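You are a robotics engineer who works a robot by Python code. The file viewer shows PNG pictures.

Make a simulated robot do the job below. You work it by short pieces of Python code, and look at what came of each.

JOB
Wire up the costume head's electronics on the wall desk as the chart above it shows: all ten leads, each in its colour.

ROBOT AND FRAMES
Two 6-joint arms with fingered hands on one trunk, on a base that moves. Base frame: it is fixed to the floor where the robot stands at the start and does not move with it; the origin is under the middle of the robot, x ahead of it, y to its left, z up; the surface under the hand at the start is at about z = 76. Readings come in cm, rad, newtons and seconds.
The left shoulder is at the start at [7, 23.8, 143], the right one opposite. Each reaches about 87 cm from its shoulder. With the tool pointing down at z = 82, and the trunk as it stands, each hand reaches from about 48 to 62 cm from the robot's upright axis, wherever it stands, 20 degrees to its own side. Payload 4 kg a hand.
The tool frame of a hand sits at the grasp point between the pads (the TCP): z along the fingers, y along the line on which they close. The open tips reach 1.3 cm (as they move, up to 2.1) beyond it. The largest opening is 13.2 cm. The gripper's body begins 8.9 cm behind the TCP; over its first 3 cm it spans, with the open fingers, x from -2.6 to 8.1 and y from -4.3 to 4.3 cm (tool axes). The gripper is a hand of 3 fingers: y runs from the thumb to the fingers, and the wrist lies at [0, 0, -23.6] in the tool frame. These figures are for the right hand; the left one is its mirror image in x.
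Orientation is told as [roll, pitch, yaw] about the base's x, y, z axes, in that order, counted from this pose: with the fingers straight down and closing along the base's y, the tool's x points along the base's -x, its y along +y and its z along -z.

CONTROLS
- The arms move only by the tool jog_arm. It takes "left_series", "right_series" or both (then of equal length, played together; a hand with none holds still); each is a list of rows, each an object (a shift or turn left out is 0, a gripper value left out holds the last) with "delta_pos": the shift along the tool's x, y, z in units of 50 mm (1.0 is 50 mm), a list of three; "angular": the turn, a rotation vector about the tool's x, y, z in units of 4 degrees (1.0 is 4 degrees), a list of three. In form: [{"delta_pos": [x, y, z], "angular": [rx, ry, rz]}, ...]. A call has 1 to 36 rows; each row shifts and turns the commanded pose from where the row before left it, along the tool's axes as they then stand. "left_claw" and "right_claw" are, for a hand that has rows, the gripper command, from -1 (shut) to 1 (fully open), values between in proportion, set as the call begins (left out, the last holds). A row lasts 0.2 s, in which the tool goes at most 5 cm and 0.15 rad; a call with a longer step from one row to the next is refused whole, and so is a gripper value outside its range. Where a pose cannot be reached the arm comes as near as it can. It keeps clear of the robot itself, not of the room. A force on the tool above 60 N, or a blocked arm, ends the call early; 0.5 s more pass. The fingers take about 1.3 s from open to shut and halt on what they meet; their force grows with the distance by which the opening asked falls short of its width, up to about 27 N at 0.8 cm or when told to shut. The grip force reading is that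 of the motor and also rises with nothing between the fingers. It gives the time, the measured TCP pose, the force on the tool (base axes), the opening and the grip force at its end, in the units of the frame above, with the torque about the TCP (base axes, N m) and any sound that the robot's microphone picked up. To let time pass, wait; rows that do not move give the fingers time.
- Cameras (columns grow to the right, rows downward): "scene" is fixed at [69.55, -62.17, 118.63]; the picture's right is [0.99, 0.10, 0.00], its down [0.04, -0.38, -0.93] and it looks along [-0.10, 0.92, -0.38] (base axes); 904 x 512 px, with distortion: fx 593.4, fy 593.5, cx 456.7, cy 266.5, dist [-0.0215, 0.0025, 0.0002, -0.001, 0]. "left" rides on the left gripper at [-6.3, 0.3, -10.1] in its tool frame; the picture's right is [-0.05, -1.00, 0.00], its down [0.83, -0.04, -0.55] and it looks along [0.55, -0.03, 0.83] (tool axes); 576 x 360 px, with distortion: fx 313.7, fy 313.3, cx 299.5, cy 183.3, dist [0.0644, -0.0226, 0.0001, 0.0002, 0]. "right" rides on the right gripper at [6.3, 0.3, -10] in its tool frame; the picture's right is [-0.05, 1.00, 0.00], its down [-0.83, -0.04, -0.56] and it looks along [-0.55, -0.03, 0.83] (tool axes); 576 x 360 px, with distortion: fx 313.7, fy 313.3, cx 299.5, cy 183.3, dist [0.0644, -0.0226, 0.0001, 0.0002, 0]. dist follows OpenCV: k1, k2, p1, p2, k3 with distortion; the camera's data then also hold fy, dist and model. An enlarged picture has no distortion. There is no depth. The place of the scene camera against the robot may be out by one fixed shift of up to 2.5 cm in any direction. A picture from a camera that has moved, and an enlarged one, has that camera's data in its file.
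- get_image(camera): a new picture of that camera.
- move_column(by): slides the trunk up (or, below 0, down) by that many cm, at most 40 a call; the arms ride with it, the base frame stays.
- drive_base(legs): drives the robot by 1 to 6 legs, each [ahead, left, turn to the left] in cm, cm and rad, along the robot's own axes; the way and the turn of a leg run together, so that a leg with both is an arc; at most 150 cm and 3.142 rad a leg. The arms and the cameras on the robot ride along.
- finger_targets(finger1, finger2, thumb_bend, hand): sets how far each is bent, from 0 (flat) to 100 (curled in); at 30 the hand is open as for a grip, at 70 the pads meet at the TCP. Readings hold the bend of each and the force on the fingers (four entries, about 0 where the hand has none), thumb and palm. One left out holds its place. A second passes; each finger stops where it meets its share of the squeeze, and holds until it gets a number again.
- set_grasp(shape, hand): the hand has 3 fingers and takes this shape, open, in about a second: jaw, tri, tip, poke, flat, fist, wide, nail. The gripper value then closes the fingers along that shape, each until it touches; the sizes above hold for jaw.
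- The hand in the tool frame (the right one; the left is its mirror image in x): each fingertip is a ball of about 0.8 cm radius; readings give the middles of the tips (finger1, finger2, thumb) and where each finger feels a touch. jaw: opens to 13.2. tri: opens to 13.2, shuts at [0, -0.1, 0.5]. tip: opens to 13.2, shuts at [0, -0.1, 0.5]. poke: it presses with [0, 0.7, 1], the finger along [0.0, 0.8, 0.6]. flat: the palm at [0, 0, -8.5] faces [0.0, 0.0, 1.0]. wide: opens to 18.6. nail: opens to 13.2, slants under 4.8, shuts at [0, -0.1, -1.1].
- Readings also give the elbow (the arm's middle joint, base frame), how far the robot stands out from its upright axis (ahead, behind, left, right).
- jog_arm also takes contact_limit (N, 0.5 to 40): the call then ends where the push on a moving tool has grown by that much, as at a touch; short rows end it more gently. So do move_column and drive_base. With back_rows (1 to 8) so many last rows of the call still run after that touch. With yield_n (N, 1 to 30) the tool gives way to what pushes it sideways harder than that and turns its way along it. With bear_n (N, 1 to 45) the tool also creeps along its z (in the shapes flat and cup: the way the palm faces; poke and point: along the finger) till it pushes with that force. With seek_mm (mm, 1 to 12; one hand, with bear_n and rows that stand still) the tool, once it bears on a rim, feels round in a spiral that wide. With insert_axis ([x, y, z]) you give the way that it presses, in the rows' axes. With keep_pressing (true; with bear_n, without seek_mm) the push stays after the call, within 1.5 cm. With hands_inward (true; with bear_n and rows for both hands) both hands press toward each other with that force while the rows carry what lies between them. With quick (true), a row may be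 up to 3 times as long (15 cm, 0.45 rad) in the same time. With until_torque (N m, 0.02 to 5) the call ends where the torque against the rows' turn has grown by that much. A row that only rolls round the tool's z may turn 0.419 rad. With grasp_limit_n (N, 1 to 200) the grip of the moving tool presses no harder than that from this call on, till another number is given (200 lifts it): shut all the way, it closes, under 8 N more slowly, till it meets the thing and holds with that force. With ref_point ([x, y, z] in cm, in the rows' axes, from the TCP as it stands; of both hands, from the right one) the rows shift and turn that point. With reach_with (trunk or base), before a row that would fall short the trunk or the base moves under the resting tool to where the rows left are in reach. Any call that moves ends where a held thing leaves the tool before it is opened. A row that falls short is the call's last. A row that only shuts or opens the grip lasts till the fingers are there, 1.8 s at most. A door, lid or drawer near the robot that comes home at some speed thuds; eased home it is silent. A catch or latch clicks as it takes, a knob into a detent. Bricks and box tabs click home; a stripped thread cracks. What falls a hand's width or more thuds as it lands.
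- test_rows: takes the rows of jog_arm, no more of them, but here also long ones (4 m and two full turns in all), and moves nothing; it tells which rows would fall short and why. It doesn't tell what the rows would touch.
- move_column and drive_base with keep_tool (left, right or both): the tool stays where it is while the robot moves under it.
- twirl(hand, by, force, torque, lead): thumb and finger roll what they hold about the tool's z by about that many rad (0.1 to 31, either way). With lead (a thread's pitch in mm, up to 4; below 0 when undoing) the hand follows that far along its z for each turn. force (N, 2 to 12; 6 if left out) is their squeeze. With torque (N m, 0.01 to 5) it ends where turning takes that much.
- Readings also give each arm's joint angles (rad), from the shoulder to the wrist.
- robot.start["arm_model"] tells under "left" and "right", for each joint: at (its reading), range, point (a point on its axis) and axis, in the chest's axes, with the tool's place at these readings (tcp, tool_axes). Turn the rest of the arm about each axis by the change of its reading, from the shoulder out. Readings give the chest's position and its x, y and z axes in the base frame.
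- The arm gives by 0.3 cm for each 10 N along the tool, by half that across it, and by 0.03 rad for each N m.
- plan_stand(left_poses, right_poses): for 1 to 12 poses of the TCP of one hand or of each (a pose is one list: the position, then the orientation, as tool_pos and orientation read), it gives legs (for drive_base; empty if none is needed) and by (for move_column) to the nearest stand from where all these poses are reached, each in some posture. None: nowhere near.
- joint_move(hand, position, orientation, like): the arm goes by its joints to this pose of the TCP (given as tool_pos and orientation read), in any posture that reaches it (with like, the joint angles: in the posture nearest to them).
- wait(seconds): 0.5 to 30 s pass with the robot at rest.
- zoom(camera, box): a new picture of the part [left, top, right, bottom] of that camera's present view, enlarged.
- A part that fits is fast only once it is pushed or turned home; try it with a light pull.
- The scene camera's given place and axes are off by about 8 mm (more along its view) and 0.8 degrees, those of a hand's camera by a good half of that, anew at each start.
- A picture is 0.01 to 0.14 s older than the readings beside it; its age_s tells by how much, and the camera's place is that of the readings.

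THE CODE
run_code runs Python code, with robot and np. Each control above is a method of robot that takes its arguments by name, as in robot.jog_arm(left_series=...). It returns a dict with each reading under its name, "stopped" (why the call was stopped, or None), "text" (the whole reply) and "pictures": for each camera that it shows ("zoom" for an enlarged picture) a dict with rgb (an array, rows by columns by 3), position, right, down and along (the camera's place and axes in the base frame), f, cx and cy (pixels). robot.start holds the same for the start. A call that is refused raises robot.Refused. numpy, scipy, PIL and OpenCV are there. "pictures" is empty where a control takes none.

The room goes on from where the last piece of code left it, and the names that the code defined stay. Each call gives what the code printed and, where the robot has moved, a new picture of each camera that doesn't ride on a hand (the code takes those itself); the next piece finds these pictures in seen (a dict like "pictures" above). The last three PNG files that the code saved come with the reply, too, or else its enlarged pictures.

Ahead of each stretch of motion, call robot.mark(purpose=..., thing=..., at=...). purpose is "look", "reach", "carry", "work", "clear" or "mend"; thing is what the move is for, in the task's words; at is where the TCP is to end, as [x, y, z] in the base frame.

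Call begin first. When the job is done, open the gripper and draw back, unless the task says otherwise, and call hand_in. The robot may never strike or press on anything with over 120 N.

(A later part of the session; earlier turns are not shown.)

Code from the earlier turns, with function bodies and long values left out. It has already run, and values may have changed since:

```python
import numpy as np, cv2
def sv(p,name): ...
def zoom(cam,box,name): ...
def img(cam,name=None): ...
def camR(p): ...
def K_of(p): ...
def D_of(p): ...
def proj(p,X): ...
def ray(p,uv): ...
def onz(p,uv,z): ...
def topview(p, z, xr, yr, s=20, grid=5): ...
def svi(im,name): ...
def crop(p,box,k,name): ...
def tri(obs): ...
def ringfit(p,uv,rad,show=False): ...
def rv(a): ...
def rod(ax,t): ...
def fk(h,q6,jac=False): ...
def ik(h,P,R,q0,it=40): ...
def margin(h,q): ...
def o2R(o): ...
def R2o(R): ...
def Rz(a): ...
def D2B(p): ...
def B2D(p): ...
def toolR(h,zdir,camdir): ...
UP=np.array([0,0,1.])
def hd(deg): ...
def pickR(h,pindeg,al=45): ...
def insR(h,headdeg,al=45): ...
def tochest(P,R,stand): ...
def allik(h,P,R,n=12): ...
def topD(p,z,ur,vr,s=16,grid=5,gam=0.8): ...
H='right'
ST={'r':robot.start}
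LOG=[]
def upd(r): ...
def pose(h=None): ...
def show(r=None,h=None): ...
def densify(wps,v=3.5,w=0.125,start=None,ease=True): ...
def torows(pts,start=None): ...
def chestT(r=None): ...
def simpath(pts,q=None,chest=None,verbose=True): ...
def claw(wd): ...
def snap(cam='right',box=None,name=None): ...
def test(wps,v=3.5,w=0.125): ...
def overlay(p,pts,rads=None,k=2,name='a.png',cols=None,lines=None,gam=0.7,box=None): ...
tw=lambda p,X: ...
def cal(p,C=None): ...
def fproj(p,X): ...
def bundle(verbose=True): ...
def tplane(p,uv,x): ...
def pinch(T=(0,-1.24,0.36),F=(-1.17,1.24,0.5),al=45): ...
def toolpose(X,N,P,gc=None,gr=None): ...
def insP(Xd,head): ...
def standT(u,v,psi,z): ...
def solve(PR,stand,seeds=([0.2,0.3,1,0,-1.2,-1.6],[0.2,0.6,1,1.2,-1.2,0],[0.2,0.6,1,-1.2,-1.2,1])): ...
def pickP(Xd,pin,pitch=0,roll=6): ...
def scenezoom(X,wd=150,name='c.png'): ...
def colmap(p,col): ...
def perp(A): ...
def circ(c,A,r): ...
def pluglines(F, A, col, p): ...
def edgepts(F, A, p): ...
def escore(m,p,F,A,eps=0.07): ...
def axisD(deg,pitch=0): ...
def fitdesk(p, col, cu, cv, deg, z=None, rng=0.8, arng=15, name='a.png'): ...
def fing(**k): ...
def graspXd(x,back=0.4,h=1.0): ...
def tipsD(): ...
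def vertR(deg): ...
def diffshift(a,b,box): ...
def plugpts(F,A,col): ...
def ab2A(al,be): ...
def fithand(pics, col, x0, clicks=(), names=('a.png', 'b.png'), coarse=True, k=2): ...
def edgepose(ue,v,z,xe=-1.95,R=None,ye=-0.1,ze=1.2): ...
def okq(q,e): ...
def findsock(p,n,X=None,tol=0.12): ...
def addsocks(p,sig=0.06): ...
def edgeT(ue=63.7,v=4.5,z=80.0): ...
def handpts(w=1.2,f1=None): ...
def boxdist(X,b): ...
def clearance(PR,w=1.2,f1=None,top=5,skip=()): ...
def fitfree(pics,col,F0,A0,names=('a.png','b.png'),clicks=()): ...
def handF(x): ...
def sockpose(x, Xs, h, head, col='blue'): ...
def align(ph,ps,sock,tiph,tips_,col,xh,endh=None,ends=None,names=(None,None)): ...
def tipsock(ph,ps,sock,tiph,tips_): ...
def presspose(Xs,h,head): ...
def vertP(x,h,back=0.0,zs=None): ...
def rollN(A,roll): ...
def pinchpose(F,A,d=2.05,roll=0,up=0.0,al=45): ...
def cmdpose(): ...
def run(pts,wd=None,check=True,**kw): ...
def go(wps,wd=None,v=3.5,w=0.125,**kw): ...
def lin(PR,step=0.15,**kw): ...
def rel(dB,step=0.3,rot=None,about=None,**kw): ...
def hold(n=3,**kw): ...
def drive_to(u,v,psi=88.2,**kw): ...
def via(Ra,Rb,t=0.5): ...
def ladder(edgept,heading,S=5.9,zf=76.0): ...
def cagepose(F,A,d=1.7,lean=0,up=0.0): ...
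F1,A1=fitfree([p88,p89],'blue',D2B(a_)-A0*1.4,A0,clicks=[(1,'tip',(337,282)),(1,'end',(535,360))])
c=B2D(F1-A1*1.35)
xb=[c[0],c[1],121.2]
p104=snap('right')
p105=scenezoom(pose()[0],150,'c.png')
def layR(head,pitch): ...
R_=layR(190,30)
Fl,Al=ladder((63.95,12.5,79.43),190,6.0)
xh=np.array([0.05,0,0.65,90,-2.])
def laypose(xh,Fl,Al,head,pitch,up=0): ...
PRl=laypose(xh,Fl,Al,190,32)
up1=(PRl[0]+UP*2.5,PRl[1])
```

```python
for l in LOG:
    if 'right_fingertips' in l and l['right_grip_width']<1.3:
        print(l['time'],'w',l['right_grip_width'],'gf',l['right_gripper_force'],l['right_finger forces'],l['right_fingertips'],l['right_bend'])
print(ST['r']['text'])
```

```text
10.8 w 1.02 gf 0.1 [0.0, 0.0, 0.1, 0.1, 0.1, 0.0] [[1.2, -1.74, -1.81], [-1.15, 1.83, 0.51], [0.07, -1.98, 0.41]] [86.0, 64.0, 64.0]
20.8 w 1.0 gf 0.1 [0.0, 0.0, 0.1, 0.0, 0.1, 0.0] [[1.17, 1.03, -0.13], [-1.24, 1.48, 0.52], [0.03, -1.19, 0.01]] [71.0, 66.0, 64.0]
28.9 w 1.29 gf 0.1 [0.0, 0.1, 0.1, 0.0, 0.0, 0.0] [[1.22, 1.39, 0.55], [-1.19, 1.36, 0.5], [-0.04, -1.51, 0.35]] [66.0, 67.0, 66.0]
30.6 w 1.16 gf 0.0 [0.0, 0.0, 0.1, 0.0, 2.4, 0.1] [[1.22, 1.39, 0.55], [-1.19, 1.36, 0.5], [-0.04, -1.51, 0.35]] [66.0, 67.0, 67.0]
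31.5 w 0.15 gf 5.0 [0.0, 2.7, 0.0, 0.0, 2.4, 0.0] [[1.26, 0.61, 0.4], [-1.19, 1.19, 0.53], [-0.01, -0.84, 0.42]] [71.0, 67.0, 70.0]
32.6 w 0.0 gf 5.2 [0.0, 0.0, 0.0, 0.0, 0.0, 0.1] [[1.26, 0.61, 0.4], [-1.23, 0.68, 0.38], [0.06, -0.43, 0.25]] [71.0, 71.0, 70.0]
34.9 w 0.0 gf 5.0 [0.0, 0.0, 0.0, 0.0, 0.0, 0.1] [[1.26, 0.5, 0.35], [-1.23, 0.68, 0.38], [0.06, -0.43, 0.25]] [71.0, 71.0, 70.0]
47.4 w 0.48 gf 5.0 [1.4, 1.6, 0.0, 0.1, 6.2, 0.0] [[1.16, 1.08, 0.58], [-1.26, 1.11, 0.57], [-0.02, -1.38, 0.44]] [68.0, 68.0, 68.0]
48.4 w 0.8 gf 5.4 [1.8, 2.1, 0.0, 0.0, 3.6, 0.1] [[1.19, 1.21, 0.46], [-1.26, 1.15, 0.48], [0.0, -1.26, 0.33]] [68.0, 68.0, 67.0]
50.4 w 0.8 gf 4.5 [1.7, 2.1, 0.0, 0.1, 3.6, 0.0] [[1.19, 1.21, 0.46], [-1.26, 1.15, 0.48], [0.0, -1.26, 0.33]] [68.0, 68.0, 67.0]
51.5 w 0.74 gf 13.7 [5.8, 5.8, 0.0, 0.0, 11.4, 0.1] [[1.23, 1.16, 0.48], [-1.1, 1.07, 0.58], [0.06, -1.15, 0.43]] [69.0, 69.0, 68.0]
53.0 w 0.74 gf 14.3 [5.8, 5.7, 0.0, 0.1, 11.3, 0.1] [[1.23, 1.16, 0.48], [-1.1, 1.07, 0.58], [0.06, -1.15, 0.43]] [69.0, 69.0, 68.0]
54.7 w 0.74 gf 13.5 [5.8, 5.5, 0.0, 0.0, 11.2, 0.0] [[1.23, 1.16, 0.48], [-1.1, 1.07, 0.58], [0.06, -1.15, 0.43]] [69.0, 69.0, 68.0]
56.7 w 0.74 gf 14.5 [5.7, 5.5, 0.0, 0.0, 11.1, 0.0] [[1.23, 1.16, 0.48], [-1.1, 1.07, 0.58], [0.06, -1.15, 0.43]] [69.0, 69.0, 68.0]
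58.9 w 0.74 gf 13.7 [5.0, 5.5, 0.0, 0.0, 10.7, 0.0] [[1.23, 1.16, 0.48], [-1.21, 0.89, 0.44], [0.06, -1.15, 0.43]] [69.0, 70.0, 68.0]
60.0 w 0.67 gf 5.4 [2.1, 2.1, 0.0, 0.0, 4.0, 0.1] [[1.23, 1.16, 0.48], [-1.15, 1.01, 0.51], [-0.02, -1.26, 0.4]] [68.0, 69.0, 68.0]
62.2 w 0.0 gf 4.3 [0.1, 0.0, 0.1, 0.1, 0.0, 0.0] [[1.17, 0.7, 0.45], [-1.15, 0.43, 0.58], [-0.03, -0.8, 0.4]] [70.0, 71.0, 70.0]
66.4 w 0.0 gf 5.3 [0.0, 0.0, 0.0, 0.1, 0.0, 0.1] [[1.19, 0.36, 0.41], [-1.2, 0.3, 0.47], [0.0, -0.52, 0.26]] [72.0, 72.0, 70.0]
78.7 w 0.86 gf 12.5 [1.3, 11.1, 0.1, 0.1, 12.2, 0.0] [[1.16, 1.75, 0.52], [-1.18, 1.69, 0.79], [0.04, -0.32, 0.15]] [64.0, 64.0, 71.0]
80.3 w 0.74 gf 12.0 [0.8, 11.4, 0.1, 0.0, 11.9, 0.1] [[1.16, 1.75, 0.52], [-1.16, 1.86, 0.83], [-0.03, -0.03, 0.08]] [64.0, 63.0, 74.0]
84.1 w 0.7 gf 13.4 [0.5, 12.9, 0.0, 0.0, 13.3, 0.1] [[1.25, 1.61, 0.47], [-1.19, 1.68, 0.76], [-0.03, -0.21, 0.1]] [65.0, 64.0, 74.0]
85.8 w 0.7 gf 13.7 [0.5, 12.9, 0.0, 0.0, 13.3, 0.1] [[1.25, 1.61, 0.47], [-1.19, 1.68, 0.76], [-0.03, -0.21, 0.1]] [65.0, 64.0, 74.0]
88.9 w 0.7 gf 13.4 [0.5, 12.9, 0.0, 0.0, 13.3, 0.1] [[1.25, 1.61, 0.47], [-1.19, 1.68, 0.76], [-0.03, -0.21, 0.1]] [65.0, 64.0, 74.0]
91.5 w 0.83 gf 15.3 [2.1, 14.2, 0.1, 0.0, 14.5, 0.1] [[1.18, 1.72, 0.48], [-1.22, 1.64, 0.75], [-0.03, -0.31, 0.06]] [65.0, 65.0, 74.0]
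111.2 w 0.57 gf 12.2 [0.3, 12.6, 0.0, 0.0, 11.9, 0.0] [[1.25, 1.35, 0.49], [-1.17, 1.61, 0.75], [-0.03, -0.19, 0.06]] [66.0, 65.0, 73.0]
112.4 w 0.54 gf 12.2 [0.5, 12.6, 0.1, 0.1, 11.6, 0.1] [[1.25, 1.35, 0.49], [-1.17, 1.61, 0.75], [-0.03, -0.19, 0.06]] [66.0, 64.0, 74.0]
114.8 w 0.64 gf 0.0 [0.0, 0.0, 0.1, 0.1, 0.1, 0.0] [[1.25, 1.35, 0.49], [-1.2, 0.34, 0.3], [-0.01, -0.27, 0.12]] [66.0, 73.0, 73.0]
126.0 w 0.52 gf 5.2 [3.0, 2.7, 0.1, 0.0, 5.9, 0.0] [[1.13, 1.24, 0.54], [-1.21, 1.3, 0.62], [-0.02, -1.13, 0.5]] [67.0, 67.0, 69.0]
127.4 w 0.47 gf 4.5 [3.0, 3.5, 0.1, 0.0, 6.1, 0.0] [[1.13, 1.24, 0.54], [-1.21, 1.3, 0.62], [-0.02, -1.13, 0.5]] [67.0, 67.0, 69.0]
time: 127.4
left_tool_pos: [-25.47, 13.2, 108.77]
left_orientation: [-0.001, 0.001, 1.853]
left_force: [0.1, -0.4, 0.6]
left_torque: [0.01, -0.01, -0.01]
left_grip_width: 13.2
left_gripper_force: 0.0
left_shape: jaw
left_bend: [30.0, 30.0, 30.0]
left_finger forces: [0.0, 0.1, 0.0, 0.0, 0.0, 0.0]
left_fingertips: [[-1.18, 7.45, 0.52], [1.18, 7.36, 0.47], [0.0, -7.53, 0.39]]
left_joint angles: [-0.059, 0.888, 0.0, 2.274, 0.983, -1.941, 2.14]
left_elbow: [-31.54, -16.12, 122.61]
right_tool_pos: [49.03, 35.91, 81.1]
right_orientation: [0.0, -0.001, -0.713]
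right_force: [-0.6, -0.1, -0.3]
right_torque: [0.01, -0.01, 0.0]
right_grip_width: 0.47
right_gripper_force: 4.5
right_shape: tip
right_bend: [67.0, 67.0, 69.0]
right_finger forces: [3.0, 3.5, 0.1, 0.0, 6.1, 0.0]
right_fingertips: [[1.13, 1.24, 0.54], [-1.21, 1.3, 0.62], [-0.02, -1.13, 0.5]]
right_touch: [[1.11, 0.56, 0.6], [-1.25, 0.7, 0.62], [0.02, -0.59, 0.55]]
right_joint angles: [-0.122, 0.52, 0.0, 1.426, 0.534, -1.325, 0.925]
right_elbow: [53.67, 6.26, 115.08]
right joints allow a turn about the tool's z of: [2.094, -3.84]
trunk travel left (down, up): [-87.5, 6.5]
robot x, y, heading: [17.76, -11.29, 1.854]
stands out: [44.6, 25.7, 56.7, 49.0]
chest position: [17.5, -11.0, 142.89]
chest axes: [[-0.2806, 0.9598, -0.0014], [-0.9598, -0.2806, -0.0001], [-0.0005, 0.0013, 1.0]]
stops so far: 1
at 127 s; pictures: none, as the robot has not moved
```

```python
for l in LOG:
    if l.get('right_touch') is not None:
        T=l['right_touch'];tp=np.array(l['right_fingertips']);ff=l['right_finger forces']
        s=''
        for i,(t,c) in enumerate(zip(T,tp)):
            if t is not None and len(t)==3:
                d=np.array(t)-c;s+=' | %s %.1fN r=%.2f %s'%('12T'[i],ff[[0,1,4][i]],np.linalg.norm(d),d.round(2))
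        if s: print(l['time'],s)
```

```text
23.1  | T 3.2N r=1.07 [-0.48 -0.29  0.91]
30.6  | T 2.4N r=1.20 [-0.42 -0.13  1.12]
31.5  | 2 2.7N r=0.66 [ 0.18 -0.63  0.1 ] | T 2.4N r=0.74 [-0.46  0.51  0.28]
46.7  | 1 0.3N r=0.88 [ 0.37 -0.06  0.8 ] | 2 1.2N r=1.05 [ 0.48 -0.11  0.93] | T 2.4N r=1.00 [ 0.4  -0.23  0.89]
47.4  | 1 1.4N r=0.58 [-0.14 -0.54  0.14] | 2 1.6N r=0.69 [ 0.11 -0.62  0.29] | T 6.2N r=0.93 [0.18 0.1  0.91]
48.4  | 1 1.8N r=0.74 [-0.09 -0.72  0.15] | 2 2.1N r=0.70 [ 0.16 -0.66  0.17] | T 3.6N r=0.62 [0.05 0.56 0.27]
50.4  | 1 1.7N r=0.77 [-0.14 -0.74  0.17] | 2 2.1N r=0.73 [ 0.18 -0.68  0.21] | T 3.6N r=0.69 [0.01 0.63 0.28]
51.5  | 1 5.8N r=0.66 [-0.09 -0.65  0.03] | 2 5.8N r=0.57 [ 0.02 -0.56  0.12] | T 11.4N r=0.47 [0.   0.42 0.22]
53.0  | 1 5.8N r=0.68 [-0.18 -0.64  0.12] | 2 5.7N r=0.59 [-0.02 -0.58  0.1 ] | T 11.3N r=0.50 [-0.06  0.46  0.18]
54.7  | 1 5.8N r=0.68 [-0.14 -0.64  0.17] | 2 5.5N r=0.59 [ 0.02 -0.59  0.03] | T 11.2N r=0.59 [-0.12  0.53  0.22]
56.7  | 1 5.7N r=0.75 [-0.15 -0.71  0.18] | 2 5.5N r=0.54 [ 0.01 -0.53  0.11] | T 11.1N r=0.60 [0.04 0.56 0.2 ]
58.9  | 1 5.0N r=0.72 [-0.31 -0.62  0.18] | 2 5.5N r=0.53 [ 0.02 -0.47  0.24] | T 10.7N r=0.63 [-0.09  0.6   0.18]
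60.0  | 1 2.1N r=0.70 [-0.27 -0.64  0.12] | 2 2.1N r=0.66 [ 0.04 -0.59  0.29] | T 4.0N r=0.72 [0.03 0.6  0.39]
78.7  | 1 1.3N r=0.93 [-0.42 -0.24  0.8 ] | 2 11.1N r=0.53 [ 0.29 -0.39 -0.21] | T 12.2N r=0.66 [-0.17  0.62  0.17]
80.3  | 1 0.8N r=0.92 [-0.41 -0.25  0.78] | 2 11.4N r=0.53 [ 0.25 -0.41 -0.22] | T 11.9N r=0.55 [-0.27  0.45  0.18]
84.1  | 1 0.5N r=1.09 [-0.46 -0.19  0.97] | 2 12.9N r=0.44 [ 0.29 -0.3  -0.13] | T 13.3N r=0.61 [-0.26  0.5   0.24]
85.8  | 1 0.5N r=1.04 [-0.56 -0.06  0.88] | 2 12.9N r=0.60 [ 0.33 -0.47 -0.18] | T 13.3N r=0.64 [-0.35  0.5   0.2 ]
88.9  | 1 0.5N r=1.13 [-0.62 -0.06  0.94] | 2 12.9N r=0.50 [ 0.29 -0.39 -0.1 ] | T 13.3N r=0.66 [-0.32  0.55  0.19]
91.5  | 1 2.1N r=0.87 [-0.44 -0.21  0.72] | 2 14.2N r=0.63 [ 0.44 -0.34 -0.3 ] | T 14.5N r=0.67 [-0.13  0.65  0.12]
111.2  | 2 12.6N r=0.53 [ 0.14 -0.5  -0.09] | T 11.9N r=0.64 [-0.45  0.3   0.34]
112.4  | 1 0.5N r=1.03 [-0.5  -0.01  0.9 ] | 2 12.6N r=0.48 [ 0.09 -0.47  0.02] | T 11.6N r=0.64 [-0.38  0.37  0.35]
126.0  | 1 3.0N r=0.61 [-0.07 -0.6   0.11] | 2 2.7N r=0.67 [ 0.05 -0.67  0.01] | T 5.9N r=0.62 [0.04 0.59 0.18]
127.4  | 1 3.0N r=0.68 [-0.02 -0.68  0.06] | 2 3.5N r=0.60 [-0.04 -0.6   0.  ] | T 6.1N r=0.54 [0.04 0.54 0.05]
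at 127 s; pictures: none, as the robot has not moved
```

```python
robot.mark(purpose='carry',thing='blue lead plug (prop it on the battery edge for a regrip)',at=PRl[0].tolist())
go([(pose()[0]+UP*0.8+D2B([1.0,-3.5,0]),via(pose()[1],PRl[1],0.6)),(PRl[0]+UP*2.0,PRl[1]),PRl],v=2.0)
p106=snap('right');p107=scenezoom(pose()[0],130,'c.png')
xh=fithand([p106,p107],'blue',xh)
Fh,Ah=handF(xh);P,R=pose();print('tip',B2D(P+R@(Fh+Ah*1.4)))
```

```text
t 131.0 stop None | D [60.87 11.77 78.34] o [-0.004, -0.552, 0.496] F [-0.7  0.5 -0.4] w 0.47 gf 5.3 ff [2.8, 3.5, 0.1, 0.0, 6.2, 0.1] q [-0.37  0.31  1.54 -0.3  -1.12  0.04]
   lag [-0.09 -0.09 -0.13]
in hand [ 3.000e-02  6.000e-02  7.200e-01  8.747e+01 -2.210e+00] score [np.float64(0.41), np.float64(0.3)] click 0.0
   tip s 1.04 dist 1.24 [ 0.06  1.22 -0.23]
   tip s -1.29 dist 1.19 [ 0.05  1.19 -0.05]
   tip s -0.02 dist 1.21 [-0.04 -1.19 -0.22]
tip [58.98466314 11.37258483 76.16462417]
at 131 s; pictures: scene, c.png, a.png, b.png
```

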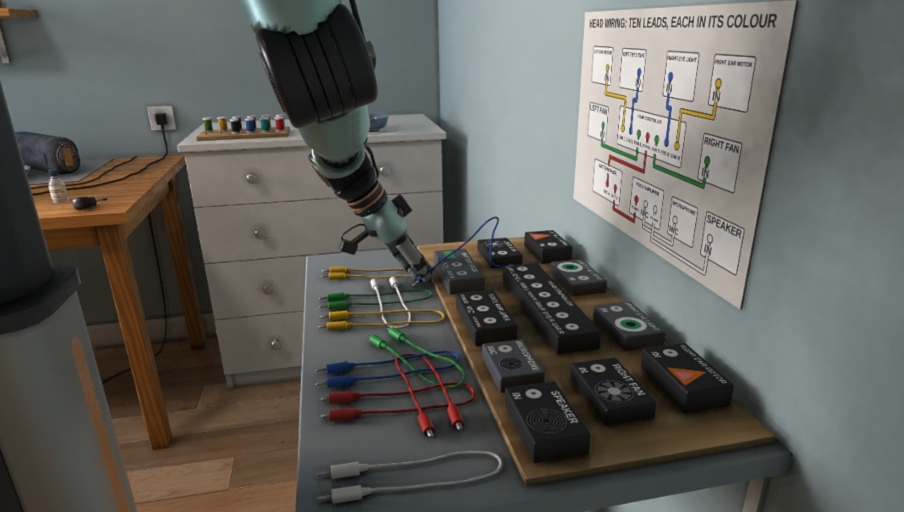

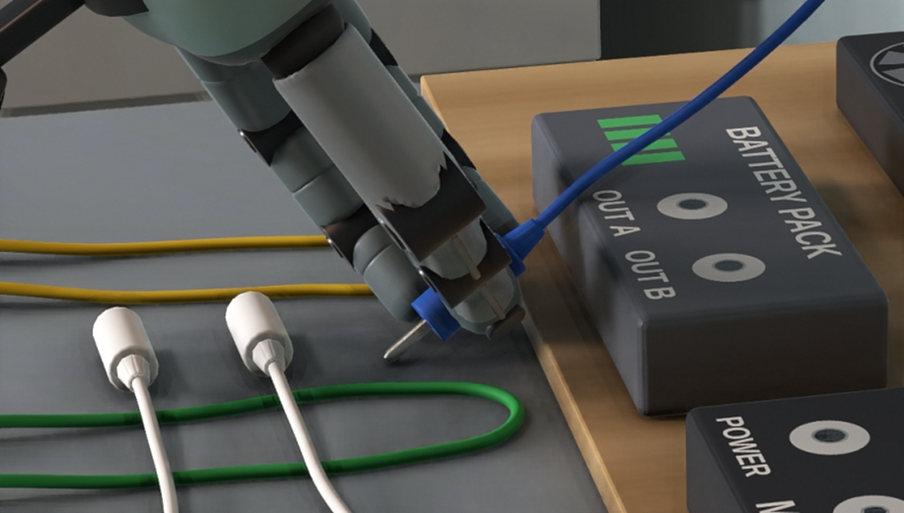

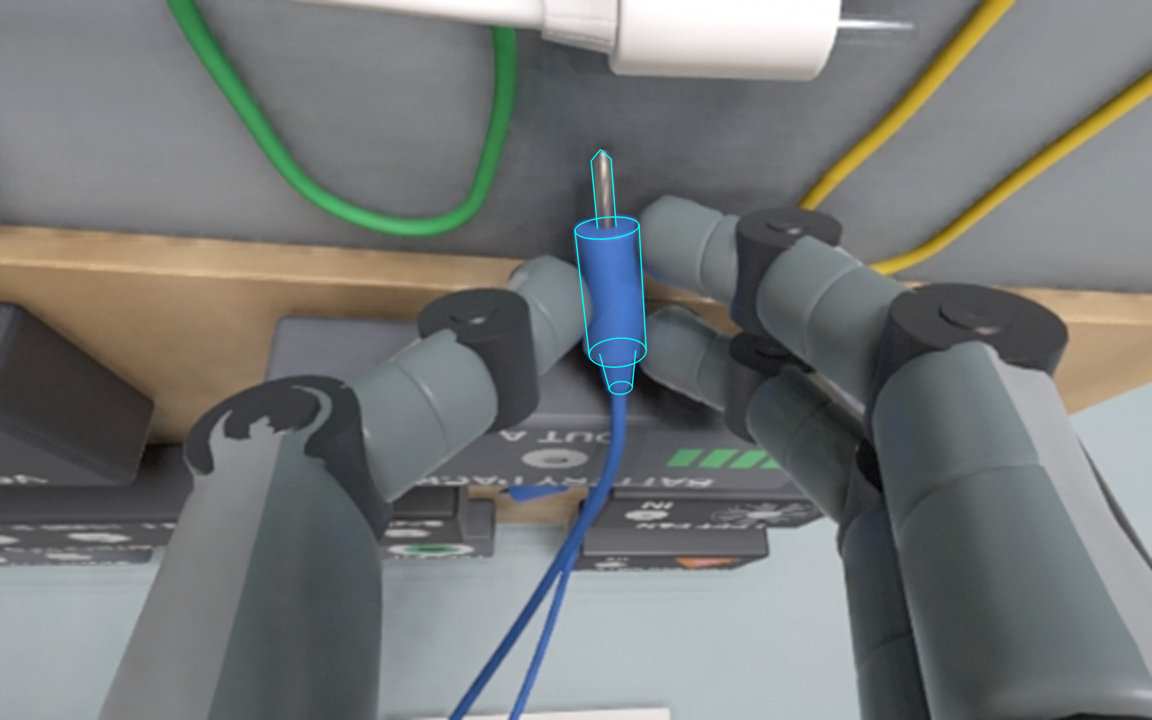

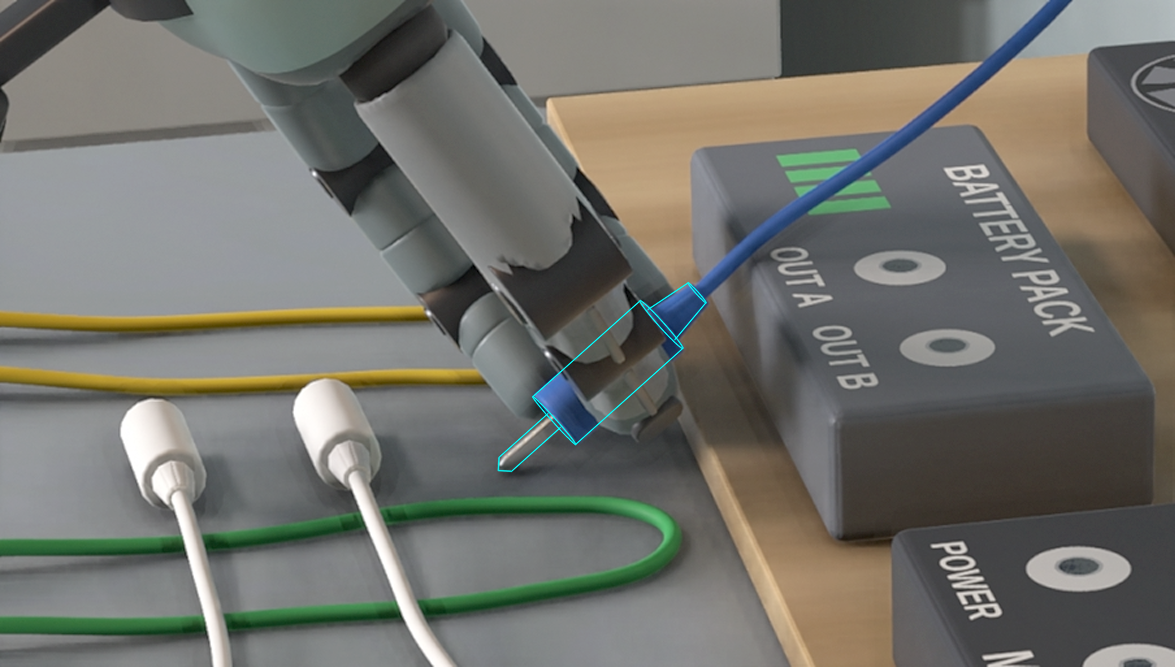

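```python
robot.mark(purpose='clear',thing='blue lead plug',at=pose()[0].tolist())
hold(3,right_claw=claw(1.5))
p108=snap('right');p109=scenezoom(pose()[0],130,'c.png')
P,R=pose();F2,A2=fitfree([p108,p109],'blue',P+R@Fh,R@Ah)
```

```text
t 132.4 stop None | D [60.89 11.77 78.34] o [-0.004, -0.552, 0.496] F [ 0.4 -0.5 -0.3] w 1.55 gf 0.1 ff [0.1, 0.1, 0.0, 0.1, 0.1, 0.1] q [-0.37  0.31  1.54 -0.3  -1.12  0.04]
in hand [-8.000e-02 -6.000e-02  3.600e-01  9.536e+01  1.056e+01] score [np.float64(0.28), np.float64(0.12)] click 0.0
   tip s 1.59 dist 1.42 [-0.23  1.37  0.32]
   tip s -0.81 dist 1.96 [-0.36  1.93 -0.  ]
   tip s -0.18 dist 1.67 [ 0.31 -1.64 -0.  ]
front [59.91 11.77 77.41] heading 178.7 down 25.8
at 132 s; pictures: scene, c.png, a.png, b.png
```

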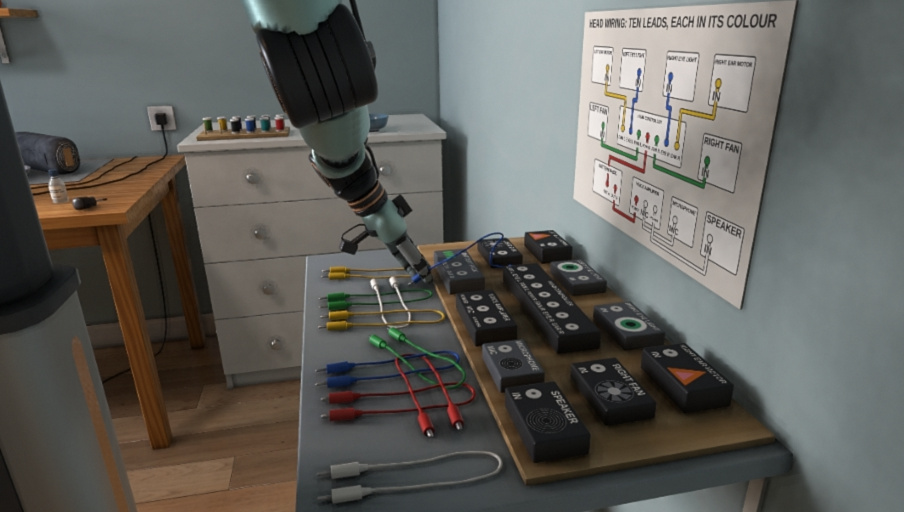

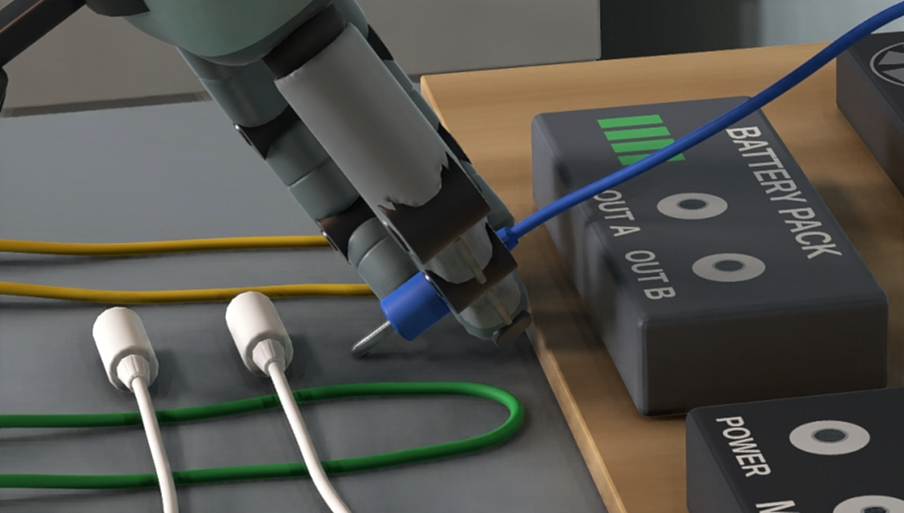

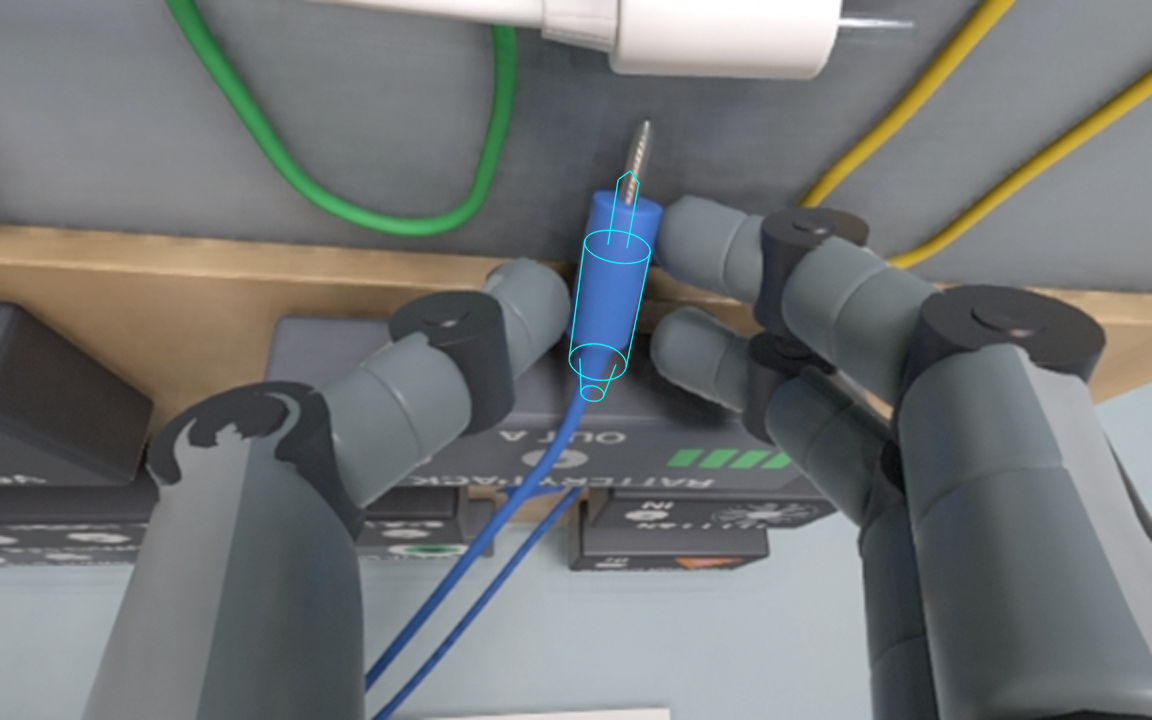

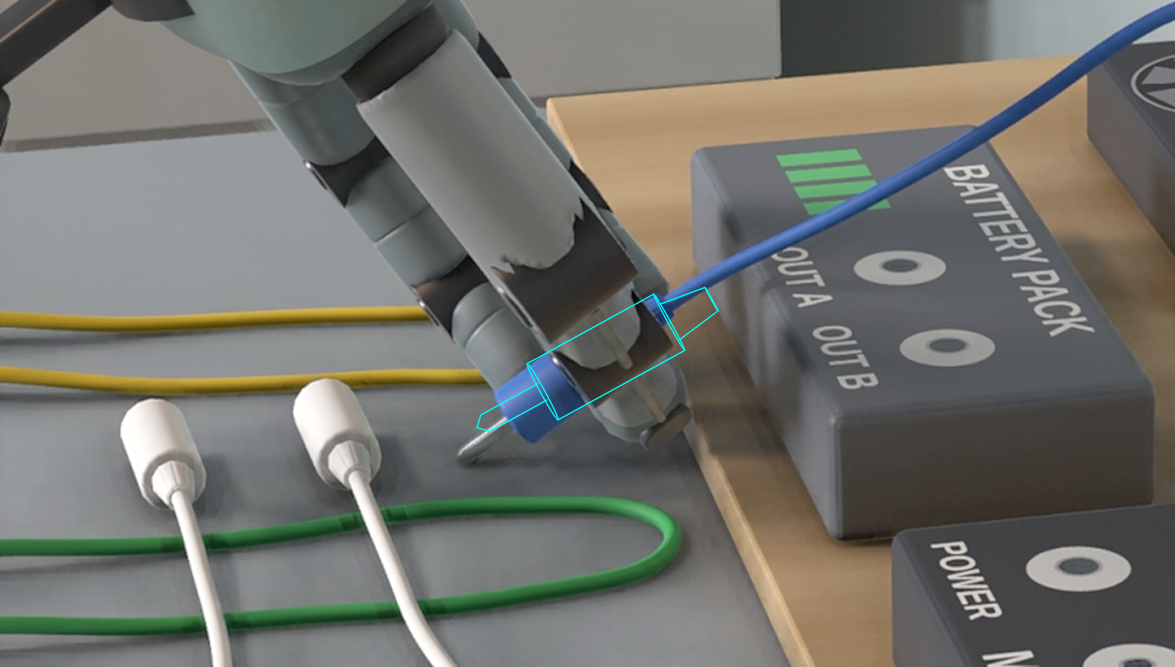

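```python
c2=lambda u,v:((u+.5)/2-.5,(v+.5)/2-.5)
c13=lambda u,v:((u+.5)/1.3-.5,(v+.5)/1.3-.5)
F2,A2=fitfree([p108,p109],'blue',P+R@Fh,R@Ah,clicks=[(0,'tip',c2(647,122)),(1,'tip',c13(458,461)),(1,'end',c13(668,303)),(0,'front',c2(627,203))])
print(B2D(F2+A2*1.4))
```

```text
in hand [6.200e-01 7.000e-02 2.900e-01 8.371e+01 1.443e+01] score [np.float64(0.46), np.float64(0.33)] click 0.062
   tip s 1.01 dist 1.33 [-0.34  1.27  0.13]
   tip s -1.36 dist 2.08 [-0.55  1.99  0.29]
   tip s -0.99 dist 1.61 [ 0.38 -1.56  0.19]
front [59.4  11.9  76.88] heading 172.4 down 36.6
[58.28902176 12.05181697 76.04967044]
at 132 s; pictures: a.png, b.png
```

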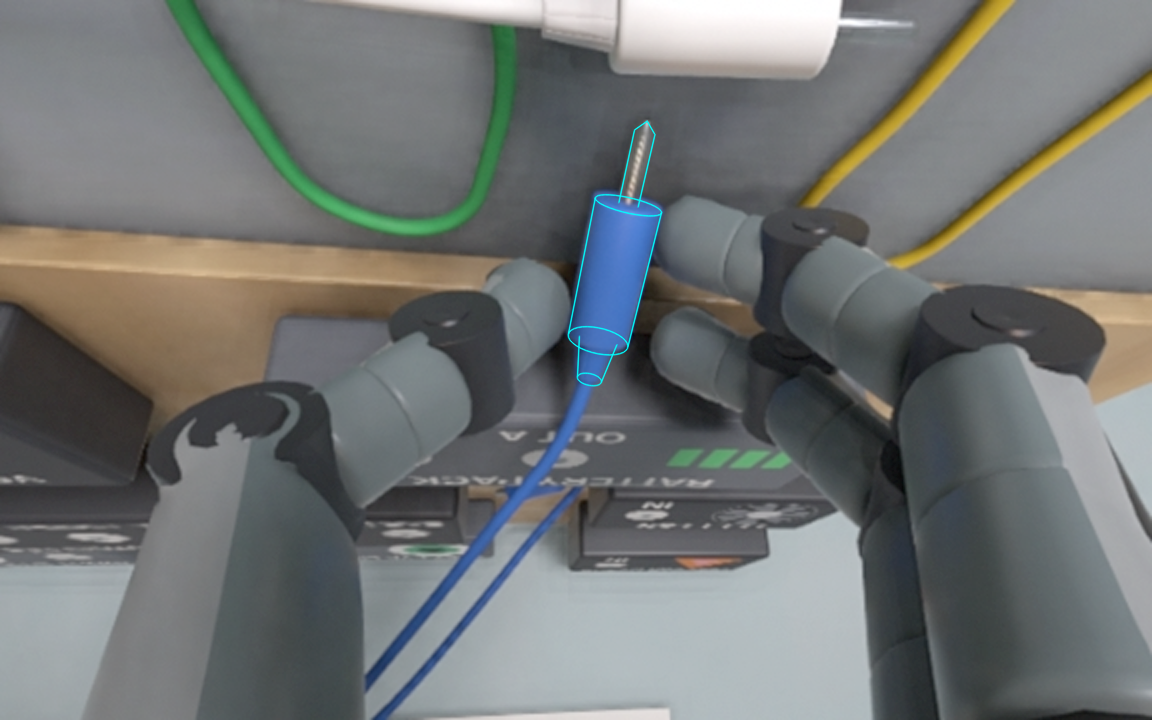

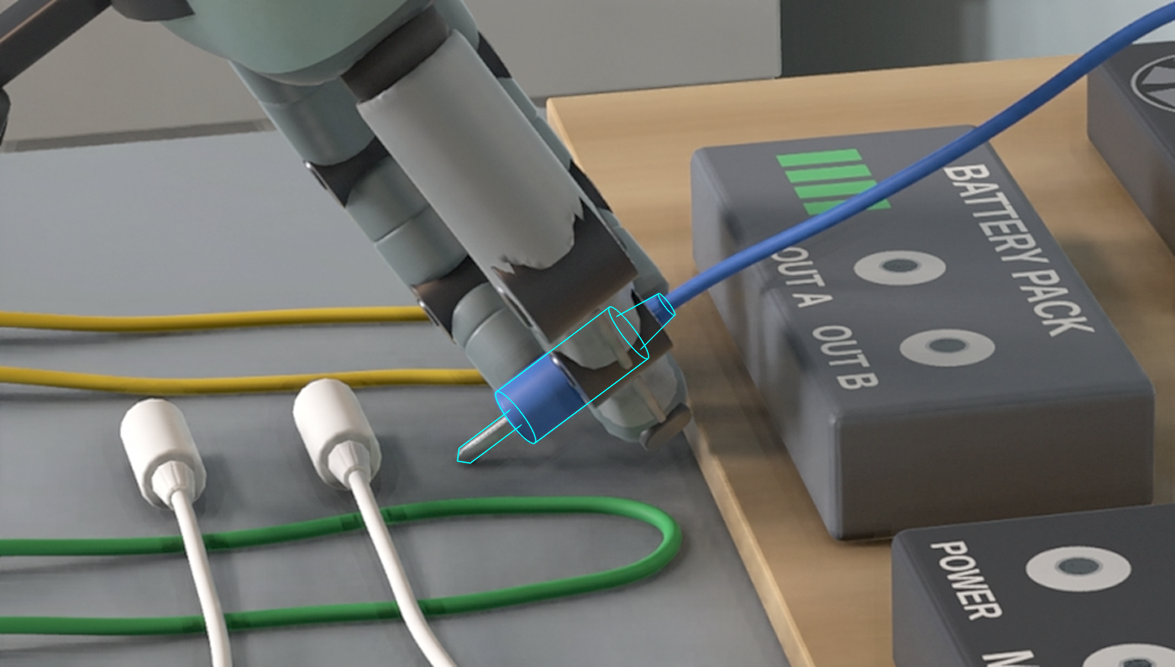

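```python
PRc=cagepose(F2,axisD(176,36.6),1.65)
print(B2D(PRc[0]));clearance(PRc,1.5)
robot.mark(purpose='reach',thing='blue lead plug (lengthwise grip)',at=PRc[0].tolist())
go([PRc],v=1.0,w=0.11)
p110=snap('right');p111=scenezoom(pose()[0],130,'c.png')
F3,A3=fitfree([p110,p111],'blue',F2,A2)
```

```text
[60.72673308 11.84006332 78.31787673]
clear [('f2_0', 'board', 0.5), ('f2nail', 'board', 0.52), ('thnail', 'desk', 0.77), ('f2_0', 'bat', 0.81), ('f2_1', 'bat', 0.81)]
t 134.7 stop None | D [60.78 11.76 78.16] o [-0.002, 0.005, 0.246] F [-0.1 -0.3  0.2] w 1.55 gf 0.0 ff [0.2, 0.1, 0.0, 0.0, 0.1, 0.0] q [-0.31  0.62  1.43  0.65 -1.14 -0.05]
   lag [ 0.05 -0.08 -0.16]
in hand [ 0.97  0.16  0.8  59.2  18.22] score [np.float64(0.56), np.float64(0.34)] click 0.0
   tip s 0.55 dist 1.39 [-0.16  1.27 -0.54]
   tip s -1.49 dist 2.28 [-0.99  2.03  0.35]
   tip s -1.55 dist 1.48 [ 0.35 -1.41  0.32]
front [58.73 12.46 76.71] heading 155.2 down 28.9
at 135 s; pictures: scene, c.png, a.png, b.png
```

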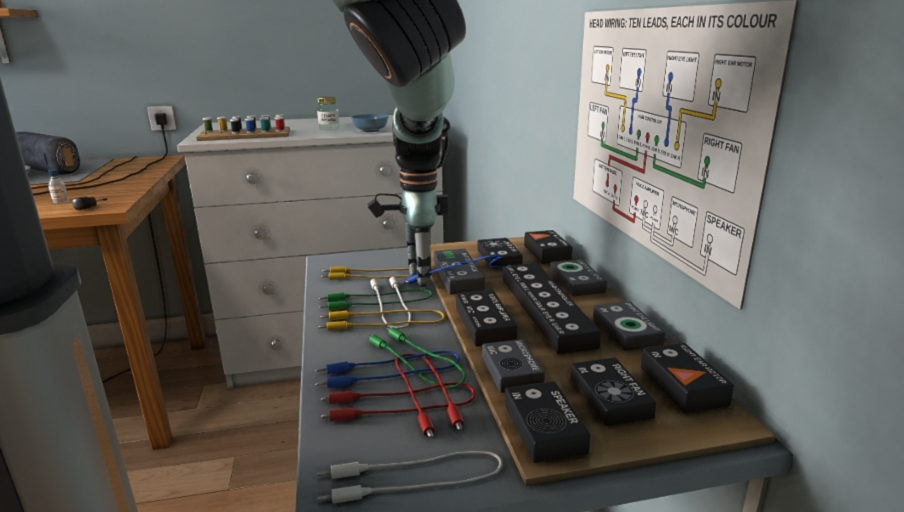

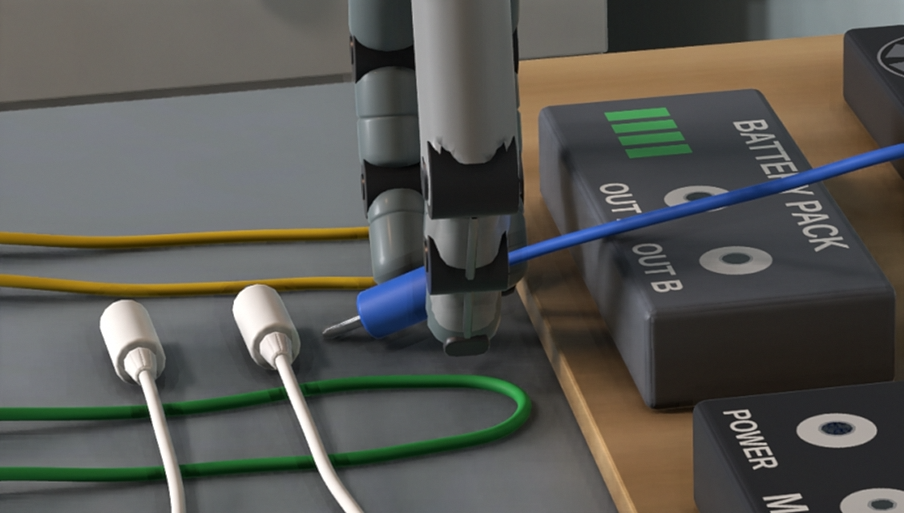

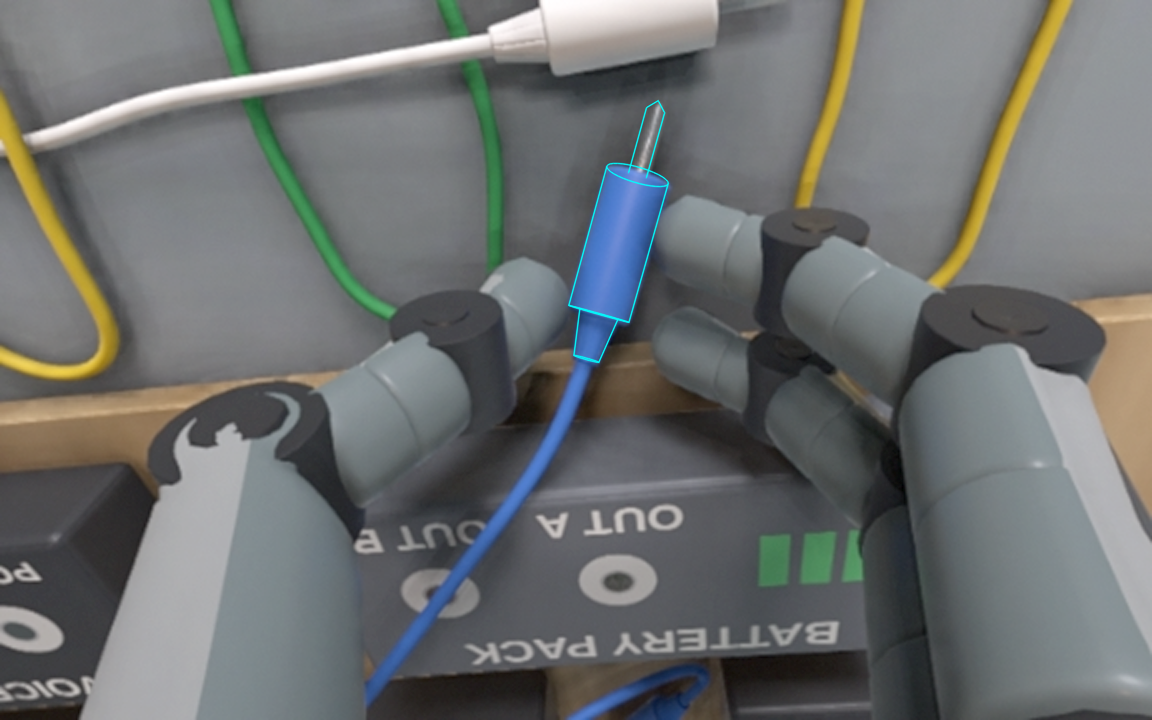

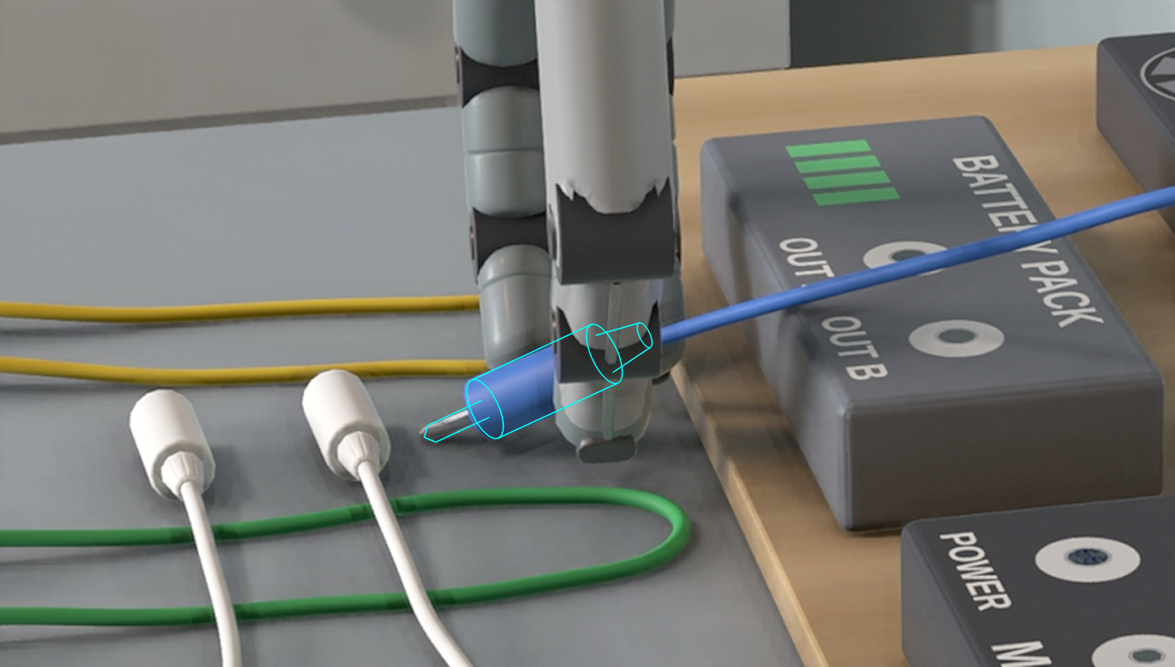

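```python
PRc=cagepose(F3,axisD(160,28.9),1.7,lean=10,up=0.1)
print(B2D(PRc[0]));clearance(PRc,1.5)
lin(PRc,step=0.5)
p112=snap('right');p113=scenezoom(pose()[0],130,'c.png')
F4,A4=fitfree([p112,p113],'blue',F3,A3)
```

```text
[60.2117467  11.95451416 78.07099456]
clear [('f2_1', 'bat', 0.18), ('f2_0', 'board', 0.35), ('f2_0', 'bat', 0.37), ('f2nail', 'desk', 0.38), ('thnail', 'desk', 0.54)]
t 136.2 stop None | D [60.13 11.81 77.96] o [0.001, 0.179, -0.028] F [ 0.2 -0.6 -0.4] w 1.55 gf 0.1 ff [0.0, 0.0, 0.0, 0.0, 0.0, 0.1] q [-0.32  0.67  1.34  0.94 -1.05  0.05]
   lag [-0.08 -0.15 -0.11]
in hand [ 0.94  0.13  0.89 55.12 13.49] score [np.float64(0.55), np.float64(0.27)] click 0.0
   tip s 0.39 dist 1.50 [-0.    1.38 -0.58]
   tip s -1.63 dist 2.21 [-0.88  1.97  0.44]
   tip s -1.44 dist 1.57 [ 0.25 -1.52  0.28]
front [58.12 12.98 76.63] heading 145.6 down 23.9
at 136 s; pictures: scene, c.png, a.png, b.png
```

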